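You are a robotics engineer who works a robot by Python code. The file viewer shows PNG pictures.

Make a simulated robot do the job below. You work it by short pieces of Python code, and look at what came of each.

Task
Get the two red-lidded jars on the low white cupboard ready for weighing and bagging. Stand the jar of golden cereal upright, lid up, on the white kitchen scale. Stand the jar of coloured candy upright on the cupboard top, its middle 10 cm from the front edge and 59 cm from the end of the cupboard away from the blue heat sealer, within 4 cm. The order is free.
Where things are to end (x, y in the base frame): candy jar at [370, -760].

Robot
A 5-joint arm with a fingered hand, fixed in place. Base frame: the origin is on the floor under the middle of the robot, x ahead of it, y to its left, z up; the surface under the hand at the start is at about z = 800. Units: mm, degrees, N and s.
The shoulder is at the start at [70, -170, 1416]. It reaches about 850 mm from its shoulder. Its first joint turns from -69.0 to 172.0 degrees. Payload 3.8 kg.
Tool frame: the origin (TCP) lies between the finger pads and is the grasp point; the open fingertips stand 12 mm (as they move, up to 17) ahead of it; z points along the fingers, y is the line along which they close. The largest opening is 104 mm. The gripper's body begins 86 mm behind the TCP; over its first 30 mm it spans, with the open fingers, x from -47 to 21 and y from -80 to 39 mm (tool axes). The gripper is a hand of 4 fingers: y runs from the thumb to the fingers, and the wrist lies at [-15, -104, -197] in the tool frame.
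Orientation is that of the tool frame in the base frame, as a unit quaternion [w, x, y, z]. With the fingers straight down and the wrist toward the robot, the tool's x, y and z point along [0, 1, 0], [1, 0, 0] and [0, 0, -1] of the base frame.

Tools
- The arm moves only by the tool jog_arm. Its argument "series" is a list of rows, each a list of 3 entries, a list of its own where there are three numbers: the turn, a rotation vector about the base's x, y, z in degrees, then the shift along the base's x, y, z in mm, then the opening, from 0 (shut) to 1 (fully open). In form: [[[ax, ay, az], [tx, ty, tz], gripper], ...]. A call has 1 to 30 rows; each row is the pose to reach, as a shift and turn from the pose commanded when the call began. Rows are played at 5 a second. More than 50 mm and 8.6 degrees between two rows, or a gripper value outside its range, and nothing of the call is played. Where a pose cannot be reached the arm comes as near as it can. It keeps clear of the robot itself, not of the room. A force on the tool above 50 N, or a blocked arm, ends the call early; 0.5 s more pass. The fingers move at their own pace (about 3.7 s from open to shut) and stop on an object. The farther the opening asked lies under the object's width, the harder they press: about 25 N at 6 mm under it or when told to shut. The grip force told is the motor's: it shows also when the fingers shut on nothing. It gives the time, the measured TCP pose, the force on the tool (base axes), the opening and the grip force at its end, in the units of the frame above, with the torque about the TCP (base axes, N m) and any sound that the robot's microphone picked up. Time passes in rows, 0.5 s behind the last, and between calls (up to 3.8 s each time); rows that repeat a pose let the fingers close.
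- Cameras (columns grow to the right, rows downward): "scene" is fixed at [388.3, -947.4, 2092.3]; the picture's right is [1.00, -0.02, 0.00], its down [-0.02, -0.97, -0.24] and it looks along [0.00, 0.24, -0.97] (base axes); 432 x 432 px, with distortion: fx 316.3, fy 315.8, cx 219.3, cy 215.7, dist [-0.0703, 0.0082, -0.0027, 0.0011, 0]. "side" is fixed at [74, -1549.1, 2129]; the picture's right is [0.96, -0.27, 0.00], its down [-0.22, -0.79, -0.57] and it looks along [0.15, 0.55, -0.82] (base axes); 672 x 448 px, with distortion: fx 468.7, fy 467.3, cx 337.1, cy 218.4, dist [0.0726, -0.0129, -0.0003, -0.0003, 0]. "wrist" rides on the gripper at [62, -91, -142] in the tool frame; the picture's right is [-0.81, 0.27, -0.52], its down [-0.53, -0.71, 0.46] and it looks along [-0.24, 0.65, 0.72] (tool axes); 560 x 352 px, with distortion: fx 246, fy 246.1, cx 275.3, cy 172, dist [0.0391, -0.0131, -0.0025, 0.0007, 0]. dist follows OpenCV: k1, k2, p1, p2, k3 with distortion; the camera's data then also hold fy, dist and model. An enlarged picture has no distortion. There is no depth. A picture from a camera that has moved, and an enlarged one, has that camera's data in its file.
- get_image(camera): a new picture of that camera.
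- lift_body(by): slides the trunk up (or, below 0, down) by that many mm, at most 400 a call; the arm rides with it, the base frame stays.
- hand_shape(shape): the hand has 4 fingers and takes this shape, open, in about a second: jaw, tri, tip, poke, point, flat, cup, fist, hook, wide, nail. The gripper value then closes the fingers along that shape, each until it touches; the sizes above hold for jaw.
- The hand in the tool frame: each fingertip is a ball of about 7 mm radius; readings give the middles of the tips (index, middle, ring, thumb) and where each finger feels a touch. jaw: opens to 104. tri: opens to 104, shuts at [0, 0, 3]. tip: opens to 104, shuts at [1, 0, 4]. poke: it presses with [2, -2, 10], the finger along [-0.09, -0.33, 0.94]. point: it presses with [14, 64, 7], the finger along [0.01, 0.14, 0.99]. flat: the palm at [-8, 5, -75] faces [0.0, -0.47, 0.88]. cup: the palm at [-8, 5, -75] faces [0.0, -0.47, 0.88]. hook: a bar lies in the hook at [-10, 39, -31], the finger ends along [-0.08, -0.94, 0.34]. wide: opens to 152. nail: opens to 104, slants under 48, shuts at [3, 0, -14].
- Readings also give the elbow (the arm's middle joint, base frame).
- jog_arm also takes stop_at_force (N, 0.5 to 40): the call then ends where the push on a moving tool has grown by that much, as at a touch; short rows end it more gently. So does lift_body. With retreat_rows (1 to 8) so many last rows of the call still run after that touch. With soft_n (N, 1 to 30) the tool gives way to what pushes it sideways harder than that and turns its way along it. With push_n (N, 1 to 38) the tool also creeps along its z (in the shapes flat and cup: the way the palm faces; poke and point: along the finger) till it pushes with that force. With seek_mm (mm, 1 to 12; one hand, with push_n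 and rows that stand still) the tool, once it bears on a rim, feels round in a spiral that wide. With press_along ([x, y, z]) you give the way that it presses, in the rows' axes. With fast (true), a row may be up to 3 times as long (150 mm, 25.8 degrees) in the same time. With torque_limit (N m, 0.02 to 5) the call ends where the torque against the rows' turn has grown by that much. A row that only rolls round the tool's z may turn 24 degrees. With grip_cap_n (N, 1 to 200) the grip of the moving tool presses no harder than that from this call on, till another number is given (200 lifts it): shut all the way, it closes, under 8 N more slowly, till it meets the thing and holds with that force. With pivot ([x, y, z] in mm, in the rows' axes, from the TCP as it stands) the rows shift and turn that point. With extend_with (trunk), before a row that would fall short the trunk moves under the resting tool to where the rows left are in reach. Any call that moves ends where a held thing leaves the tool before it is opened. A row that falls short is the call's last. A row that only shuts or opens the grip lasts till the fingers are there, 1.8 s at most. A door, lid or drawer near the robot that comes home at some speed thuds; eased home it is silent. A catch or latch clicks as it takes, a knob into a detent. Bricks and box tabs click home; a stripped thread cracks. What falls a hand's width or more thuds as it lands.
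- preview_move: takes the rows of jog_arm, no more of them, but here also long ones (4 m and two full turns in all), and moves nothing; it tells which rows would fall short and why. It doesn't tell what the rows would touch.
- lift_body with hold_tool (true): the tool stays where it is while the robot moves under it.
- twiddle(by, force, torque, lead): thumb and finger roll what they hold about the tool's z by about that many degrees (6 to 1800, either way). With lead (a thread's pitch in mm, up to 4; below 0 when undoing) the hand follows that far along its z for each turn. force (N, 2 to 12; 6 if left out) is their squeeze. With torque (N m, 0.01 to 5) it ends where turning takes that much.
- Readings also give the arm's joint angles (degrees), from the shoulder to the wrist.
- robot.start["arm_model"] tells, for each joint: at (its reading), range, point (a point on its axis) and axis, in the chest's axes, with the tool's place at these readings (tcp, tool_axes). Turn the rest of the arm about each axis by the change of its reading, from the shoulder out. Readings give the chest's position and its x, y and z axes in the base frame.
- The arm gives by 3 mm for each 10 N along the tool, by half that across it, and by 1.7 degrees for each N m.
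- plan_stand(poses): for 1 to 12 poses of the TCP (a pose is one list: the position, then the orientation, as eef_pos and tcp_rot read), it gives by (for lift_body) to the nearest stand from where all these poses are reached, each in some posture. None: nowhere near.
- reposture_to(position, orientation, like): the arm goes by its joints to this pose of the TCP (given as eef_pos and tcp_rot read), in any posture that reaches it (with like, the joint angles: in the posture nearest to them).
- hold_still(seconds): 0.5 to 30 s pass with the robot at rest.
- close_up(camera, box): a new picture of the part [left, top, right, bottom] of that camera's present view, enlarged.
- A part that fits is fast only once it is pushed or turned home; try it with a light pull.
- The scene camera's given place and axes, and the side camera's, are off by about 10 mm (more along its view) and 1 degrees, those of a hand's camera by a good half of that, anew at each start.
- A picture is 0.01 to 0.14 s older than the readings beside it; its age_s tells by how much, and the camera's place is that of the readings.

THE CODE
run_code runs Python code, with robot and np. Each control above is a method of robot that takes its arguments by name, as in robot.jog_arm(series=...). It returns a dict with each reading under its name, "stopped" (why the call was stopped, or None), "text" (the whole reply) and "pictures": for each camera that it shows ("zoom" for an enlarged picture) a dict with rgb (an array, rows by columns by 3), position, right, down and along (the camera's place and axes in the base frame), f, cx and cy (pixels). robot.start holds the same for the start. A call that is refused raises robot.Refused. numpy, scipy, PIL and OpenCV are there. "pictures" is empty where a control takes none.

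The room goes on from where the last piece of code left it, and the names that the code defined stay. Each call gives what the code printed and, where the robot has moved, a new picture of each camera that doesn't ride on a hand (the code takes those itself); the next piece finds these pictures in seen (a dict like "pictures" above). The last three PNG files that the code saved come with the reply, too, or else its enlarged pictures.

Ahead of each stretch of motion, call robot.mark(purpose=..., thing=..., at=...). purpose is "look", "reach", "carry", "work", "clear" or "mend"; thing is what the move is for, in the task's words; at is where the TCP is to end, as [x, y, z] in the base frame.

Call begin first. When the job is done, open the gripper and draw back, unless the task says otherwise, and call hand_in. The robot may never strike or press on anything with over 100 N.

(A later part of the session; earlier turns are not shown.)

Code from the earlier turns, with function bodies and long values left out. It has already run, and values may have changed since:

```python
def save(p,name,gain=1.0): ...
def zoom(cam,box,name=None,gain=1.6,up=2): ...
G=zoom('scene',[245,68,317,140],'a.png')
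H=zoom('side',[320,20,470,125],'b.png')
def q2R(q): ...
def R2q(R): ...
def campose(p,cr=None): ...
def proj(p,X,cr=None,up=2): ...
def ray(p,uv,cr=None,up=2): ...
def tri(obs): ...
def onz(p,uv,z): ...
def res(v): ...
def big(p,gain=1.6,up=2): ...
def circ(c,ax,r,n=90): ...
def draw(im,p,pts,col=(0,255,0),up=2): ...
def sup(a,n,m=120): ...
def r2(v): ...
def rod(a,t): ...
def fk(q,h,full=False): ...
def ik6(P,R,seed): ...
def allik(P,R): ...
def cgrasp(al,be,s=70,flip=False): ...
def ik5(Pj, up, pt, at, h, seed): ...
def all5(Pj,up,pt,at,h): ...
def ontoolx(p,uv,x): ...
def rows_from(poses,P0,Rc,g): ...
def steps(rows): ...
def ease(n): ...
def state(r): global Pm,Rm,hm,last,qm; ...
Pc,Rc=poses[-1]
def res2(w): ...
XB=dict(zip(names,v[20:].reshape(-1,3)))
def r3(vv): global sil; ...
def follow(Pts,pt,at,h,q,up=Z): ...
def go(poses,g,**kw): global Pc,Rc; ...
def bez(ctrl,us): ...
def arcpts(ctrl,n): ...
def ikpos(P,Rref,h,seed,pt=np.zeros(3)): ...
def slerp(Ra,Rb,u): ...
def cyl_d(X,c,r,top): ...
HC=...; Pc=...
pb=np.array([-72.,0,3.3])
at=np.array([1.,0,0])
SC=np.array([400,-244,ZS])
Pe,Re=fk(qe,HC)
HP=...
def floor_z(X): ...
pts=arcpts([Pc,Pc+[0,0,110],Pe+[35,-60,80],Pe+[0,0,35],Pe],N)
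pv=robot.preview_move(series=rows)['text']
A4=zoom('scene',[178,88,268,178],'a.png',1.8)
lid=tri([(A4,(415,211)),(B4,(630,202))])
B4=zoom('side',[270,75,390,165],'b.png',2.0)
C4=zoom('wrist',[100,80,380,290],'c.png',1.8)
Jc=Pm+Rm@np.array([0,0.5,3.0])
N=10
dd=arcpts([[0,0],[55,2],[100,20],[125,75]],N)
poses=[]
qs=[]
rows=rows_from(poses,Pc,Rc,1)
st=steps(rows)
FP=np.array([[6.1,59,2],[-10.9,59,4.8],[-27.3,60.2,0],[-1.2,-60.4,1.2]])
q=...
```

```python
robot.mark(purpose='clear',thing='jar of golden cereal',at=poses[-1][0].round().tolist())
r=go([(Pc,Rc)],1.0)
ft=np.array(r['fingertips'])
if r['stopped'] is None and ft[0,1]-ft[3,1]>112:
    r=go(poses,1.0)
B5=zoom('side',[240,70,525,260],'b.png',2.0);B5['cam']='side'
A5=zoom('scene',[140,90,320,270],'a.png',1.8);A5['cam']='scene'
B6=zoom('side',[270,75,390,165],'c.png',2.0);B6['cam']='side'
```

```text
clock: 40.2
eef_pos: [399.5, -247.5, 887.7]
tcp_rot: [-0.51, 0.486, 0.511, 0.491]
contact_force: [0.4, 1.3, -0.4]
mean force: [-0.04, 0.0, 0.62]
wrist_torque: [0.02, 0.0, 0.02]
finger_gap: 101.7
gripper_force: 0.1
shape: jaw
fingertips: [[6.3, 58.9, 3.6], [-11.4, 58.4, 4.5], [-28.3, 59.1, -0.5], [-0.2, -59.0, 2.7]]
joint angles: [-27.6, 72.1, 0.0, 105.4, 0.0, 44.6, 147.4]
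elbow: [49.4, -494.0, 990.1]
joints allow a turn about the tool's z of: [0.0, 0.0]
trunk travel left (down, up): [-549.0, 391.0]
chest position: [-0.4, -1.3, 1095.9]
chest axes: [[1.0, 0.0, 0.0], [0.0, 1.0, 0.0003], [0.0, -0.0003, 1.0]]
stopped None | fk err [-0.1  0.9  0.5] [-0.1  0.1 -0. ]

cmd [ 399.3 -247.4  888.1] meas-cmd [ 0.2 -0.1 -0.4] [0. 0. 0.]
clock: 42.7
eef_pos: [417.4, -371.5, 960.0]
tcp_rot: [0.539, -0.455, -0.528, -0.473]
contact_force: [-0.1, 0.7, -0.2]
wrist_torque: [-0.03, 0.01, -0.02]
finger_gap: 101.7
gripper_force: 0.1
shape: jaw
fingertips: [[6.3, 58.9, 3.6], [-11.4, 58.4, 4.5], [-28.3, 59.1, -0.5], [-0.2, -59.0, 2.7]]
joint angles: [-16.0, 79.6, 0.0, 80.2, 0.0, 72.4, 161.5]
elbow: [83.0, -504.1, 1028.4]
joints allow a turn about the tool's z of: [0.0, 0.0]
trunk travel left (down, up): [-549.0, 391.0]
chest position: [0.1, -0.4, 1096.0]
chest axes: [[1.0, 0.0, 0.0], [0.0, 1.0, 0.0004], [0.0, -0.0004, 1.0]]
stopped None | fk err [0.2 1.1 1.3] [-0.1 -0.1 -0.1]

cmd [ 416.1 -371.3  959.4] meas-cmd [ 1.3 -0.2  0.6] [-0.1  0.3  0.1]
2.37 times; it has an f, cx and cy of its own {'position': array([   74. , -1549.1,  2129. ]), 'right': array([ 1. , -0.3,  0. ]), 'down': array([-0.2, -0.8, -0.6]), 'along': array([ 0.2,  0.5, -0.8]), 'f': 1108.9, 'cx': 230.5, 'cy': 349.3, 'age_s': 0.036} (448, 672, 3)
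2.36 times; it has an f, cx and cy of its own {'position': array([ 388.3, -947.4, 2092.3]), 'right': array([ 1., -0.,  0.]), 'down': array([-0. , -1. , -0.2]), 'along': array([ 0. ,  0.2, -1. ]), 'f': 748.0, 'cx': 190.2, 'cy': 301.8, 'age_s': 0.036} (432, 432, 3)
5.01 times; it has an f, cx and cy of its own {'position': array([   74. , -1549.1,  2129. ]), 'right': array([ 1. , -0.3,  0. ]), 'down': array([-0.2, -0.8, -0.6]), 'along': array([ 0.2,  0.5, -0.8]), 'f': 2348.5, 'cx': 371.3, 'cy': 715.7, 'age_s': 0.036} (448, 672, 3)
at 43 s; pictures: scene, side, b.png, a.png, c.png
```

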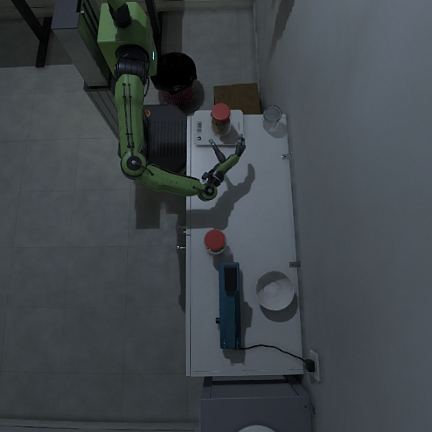

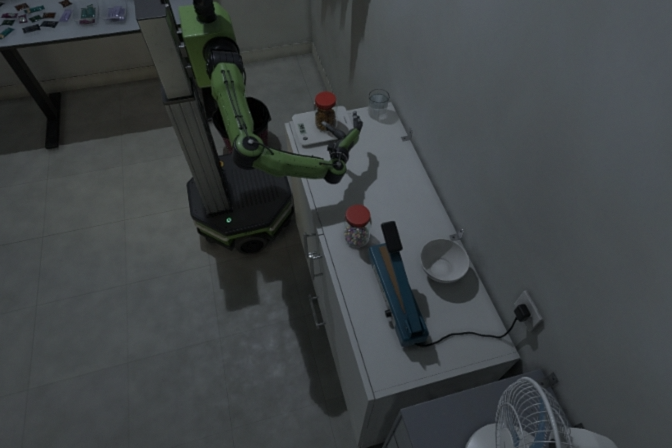

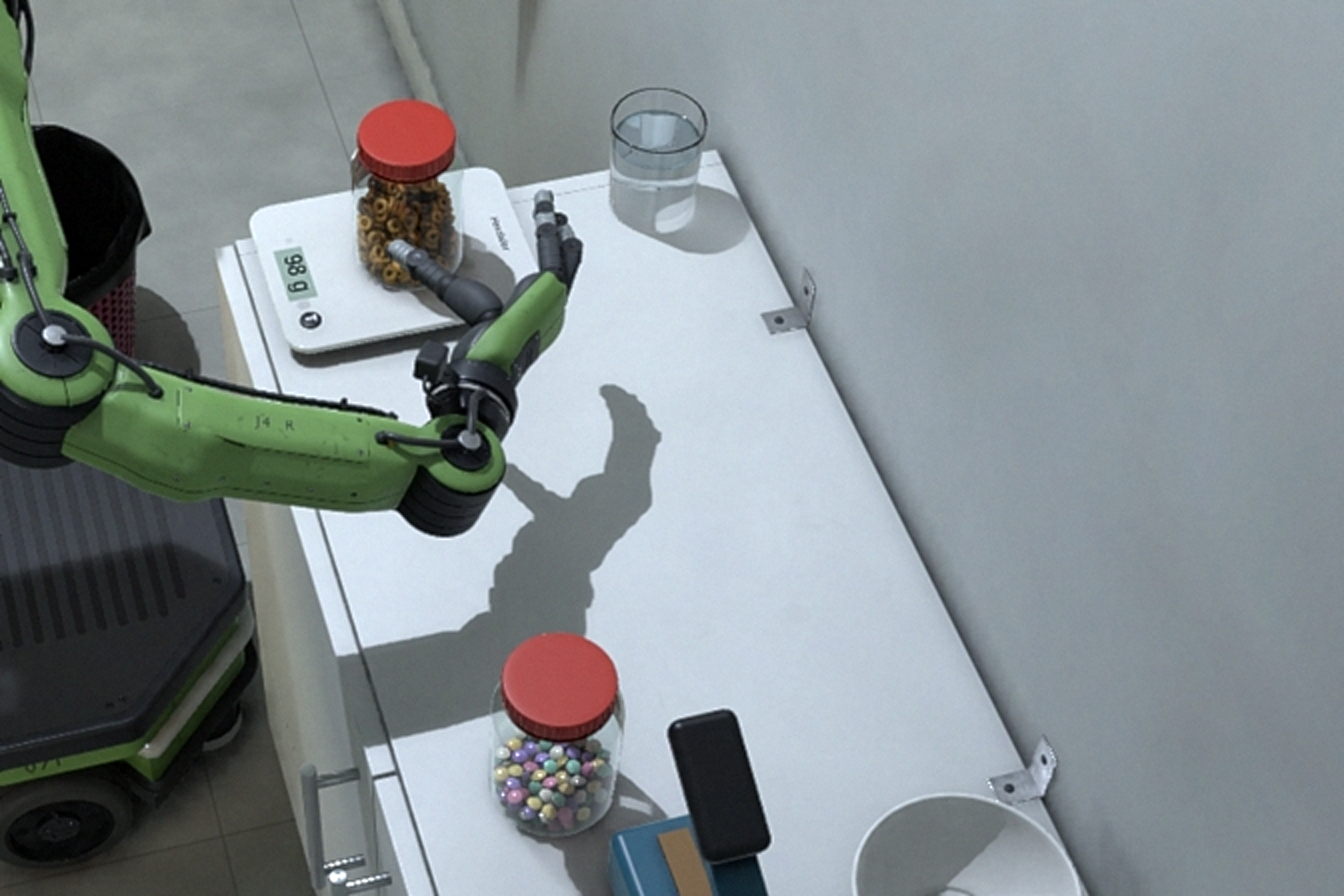

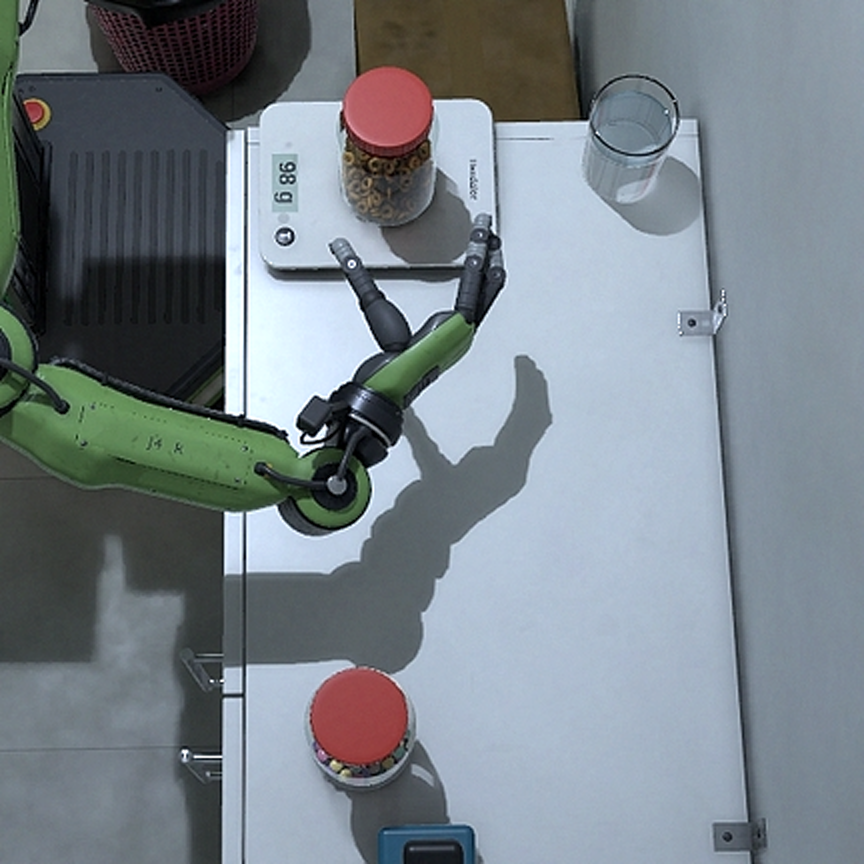

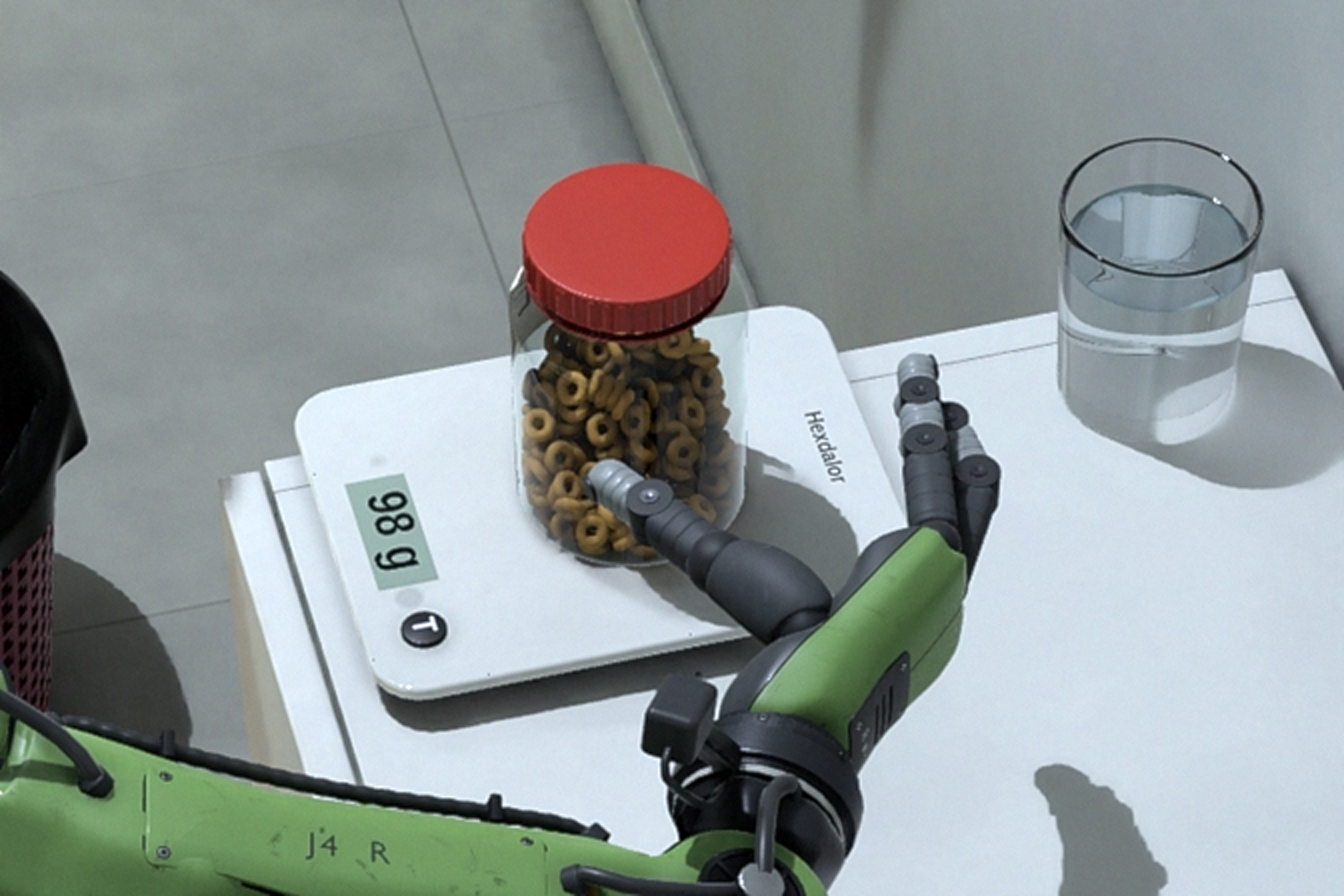

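```python
c=tri([(A5,(359,716)),(B5,(559,677))]);k=tri([(A5,(388,108)),(B5,(406,133))])
print('candy lid',c,'cereal lid',k)
f0,f1,b0=XB['frontc'],XB['farf'],XB['backc']
u=(f1-f0)[:2];u/=np.linalg.norm(u);n_=np.array([-u[1],u[0]])
print('from front edge',(c-f0)[:2]@n_,'from end',(c-f0)[:2]@u)
print('glass now',tri([(A5,(634,116)),(B6,(1161,207))]),'start',tri([(G,(328,549)),(H,(537,642))]))
print('T button now',tri([(A5,(285,237)),(B6,(424,629))]),'start',XB['T'])
```

```text
candy lid [ 366.5 -762.   936.9] cereal lid [ 399.9 -245.6  951.8]
from front edge 101.04675831285722 from end 589.4087764898227
glass now [ 618.7 -224.6  895.6] start [ 618.9 -224.8  896. ]
T button now [ 303.8 -297.7  823.7] start [ 303.9 -297.5  823.6]
at 43 s; pictures: none, as the robot has not moved
```

Request:
hand_in()

```text
Handed in.
```

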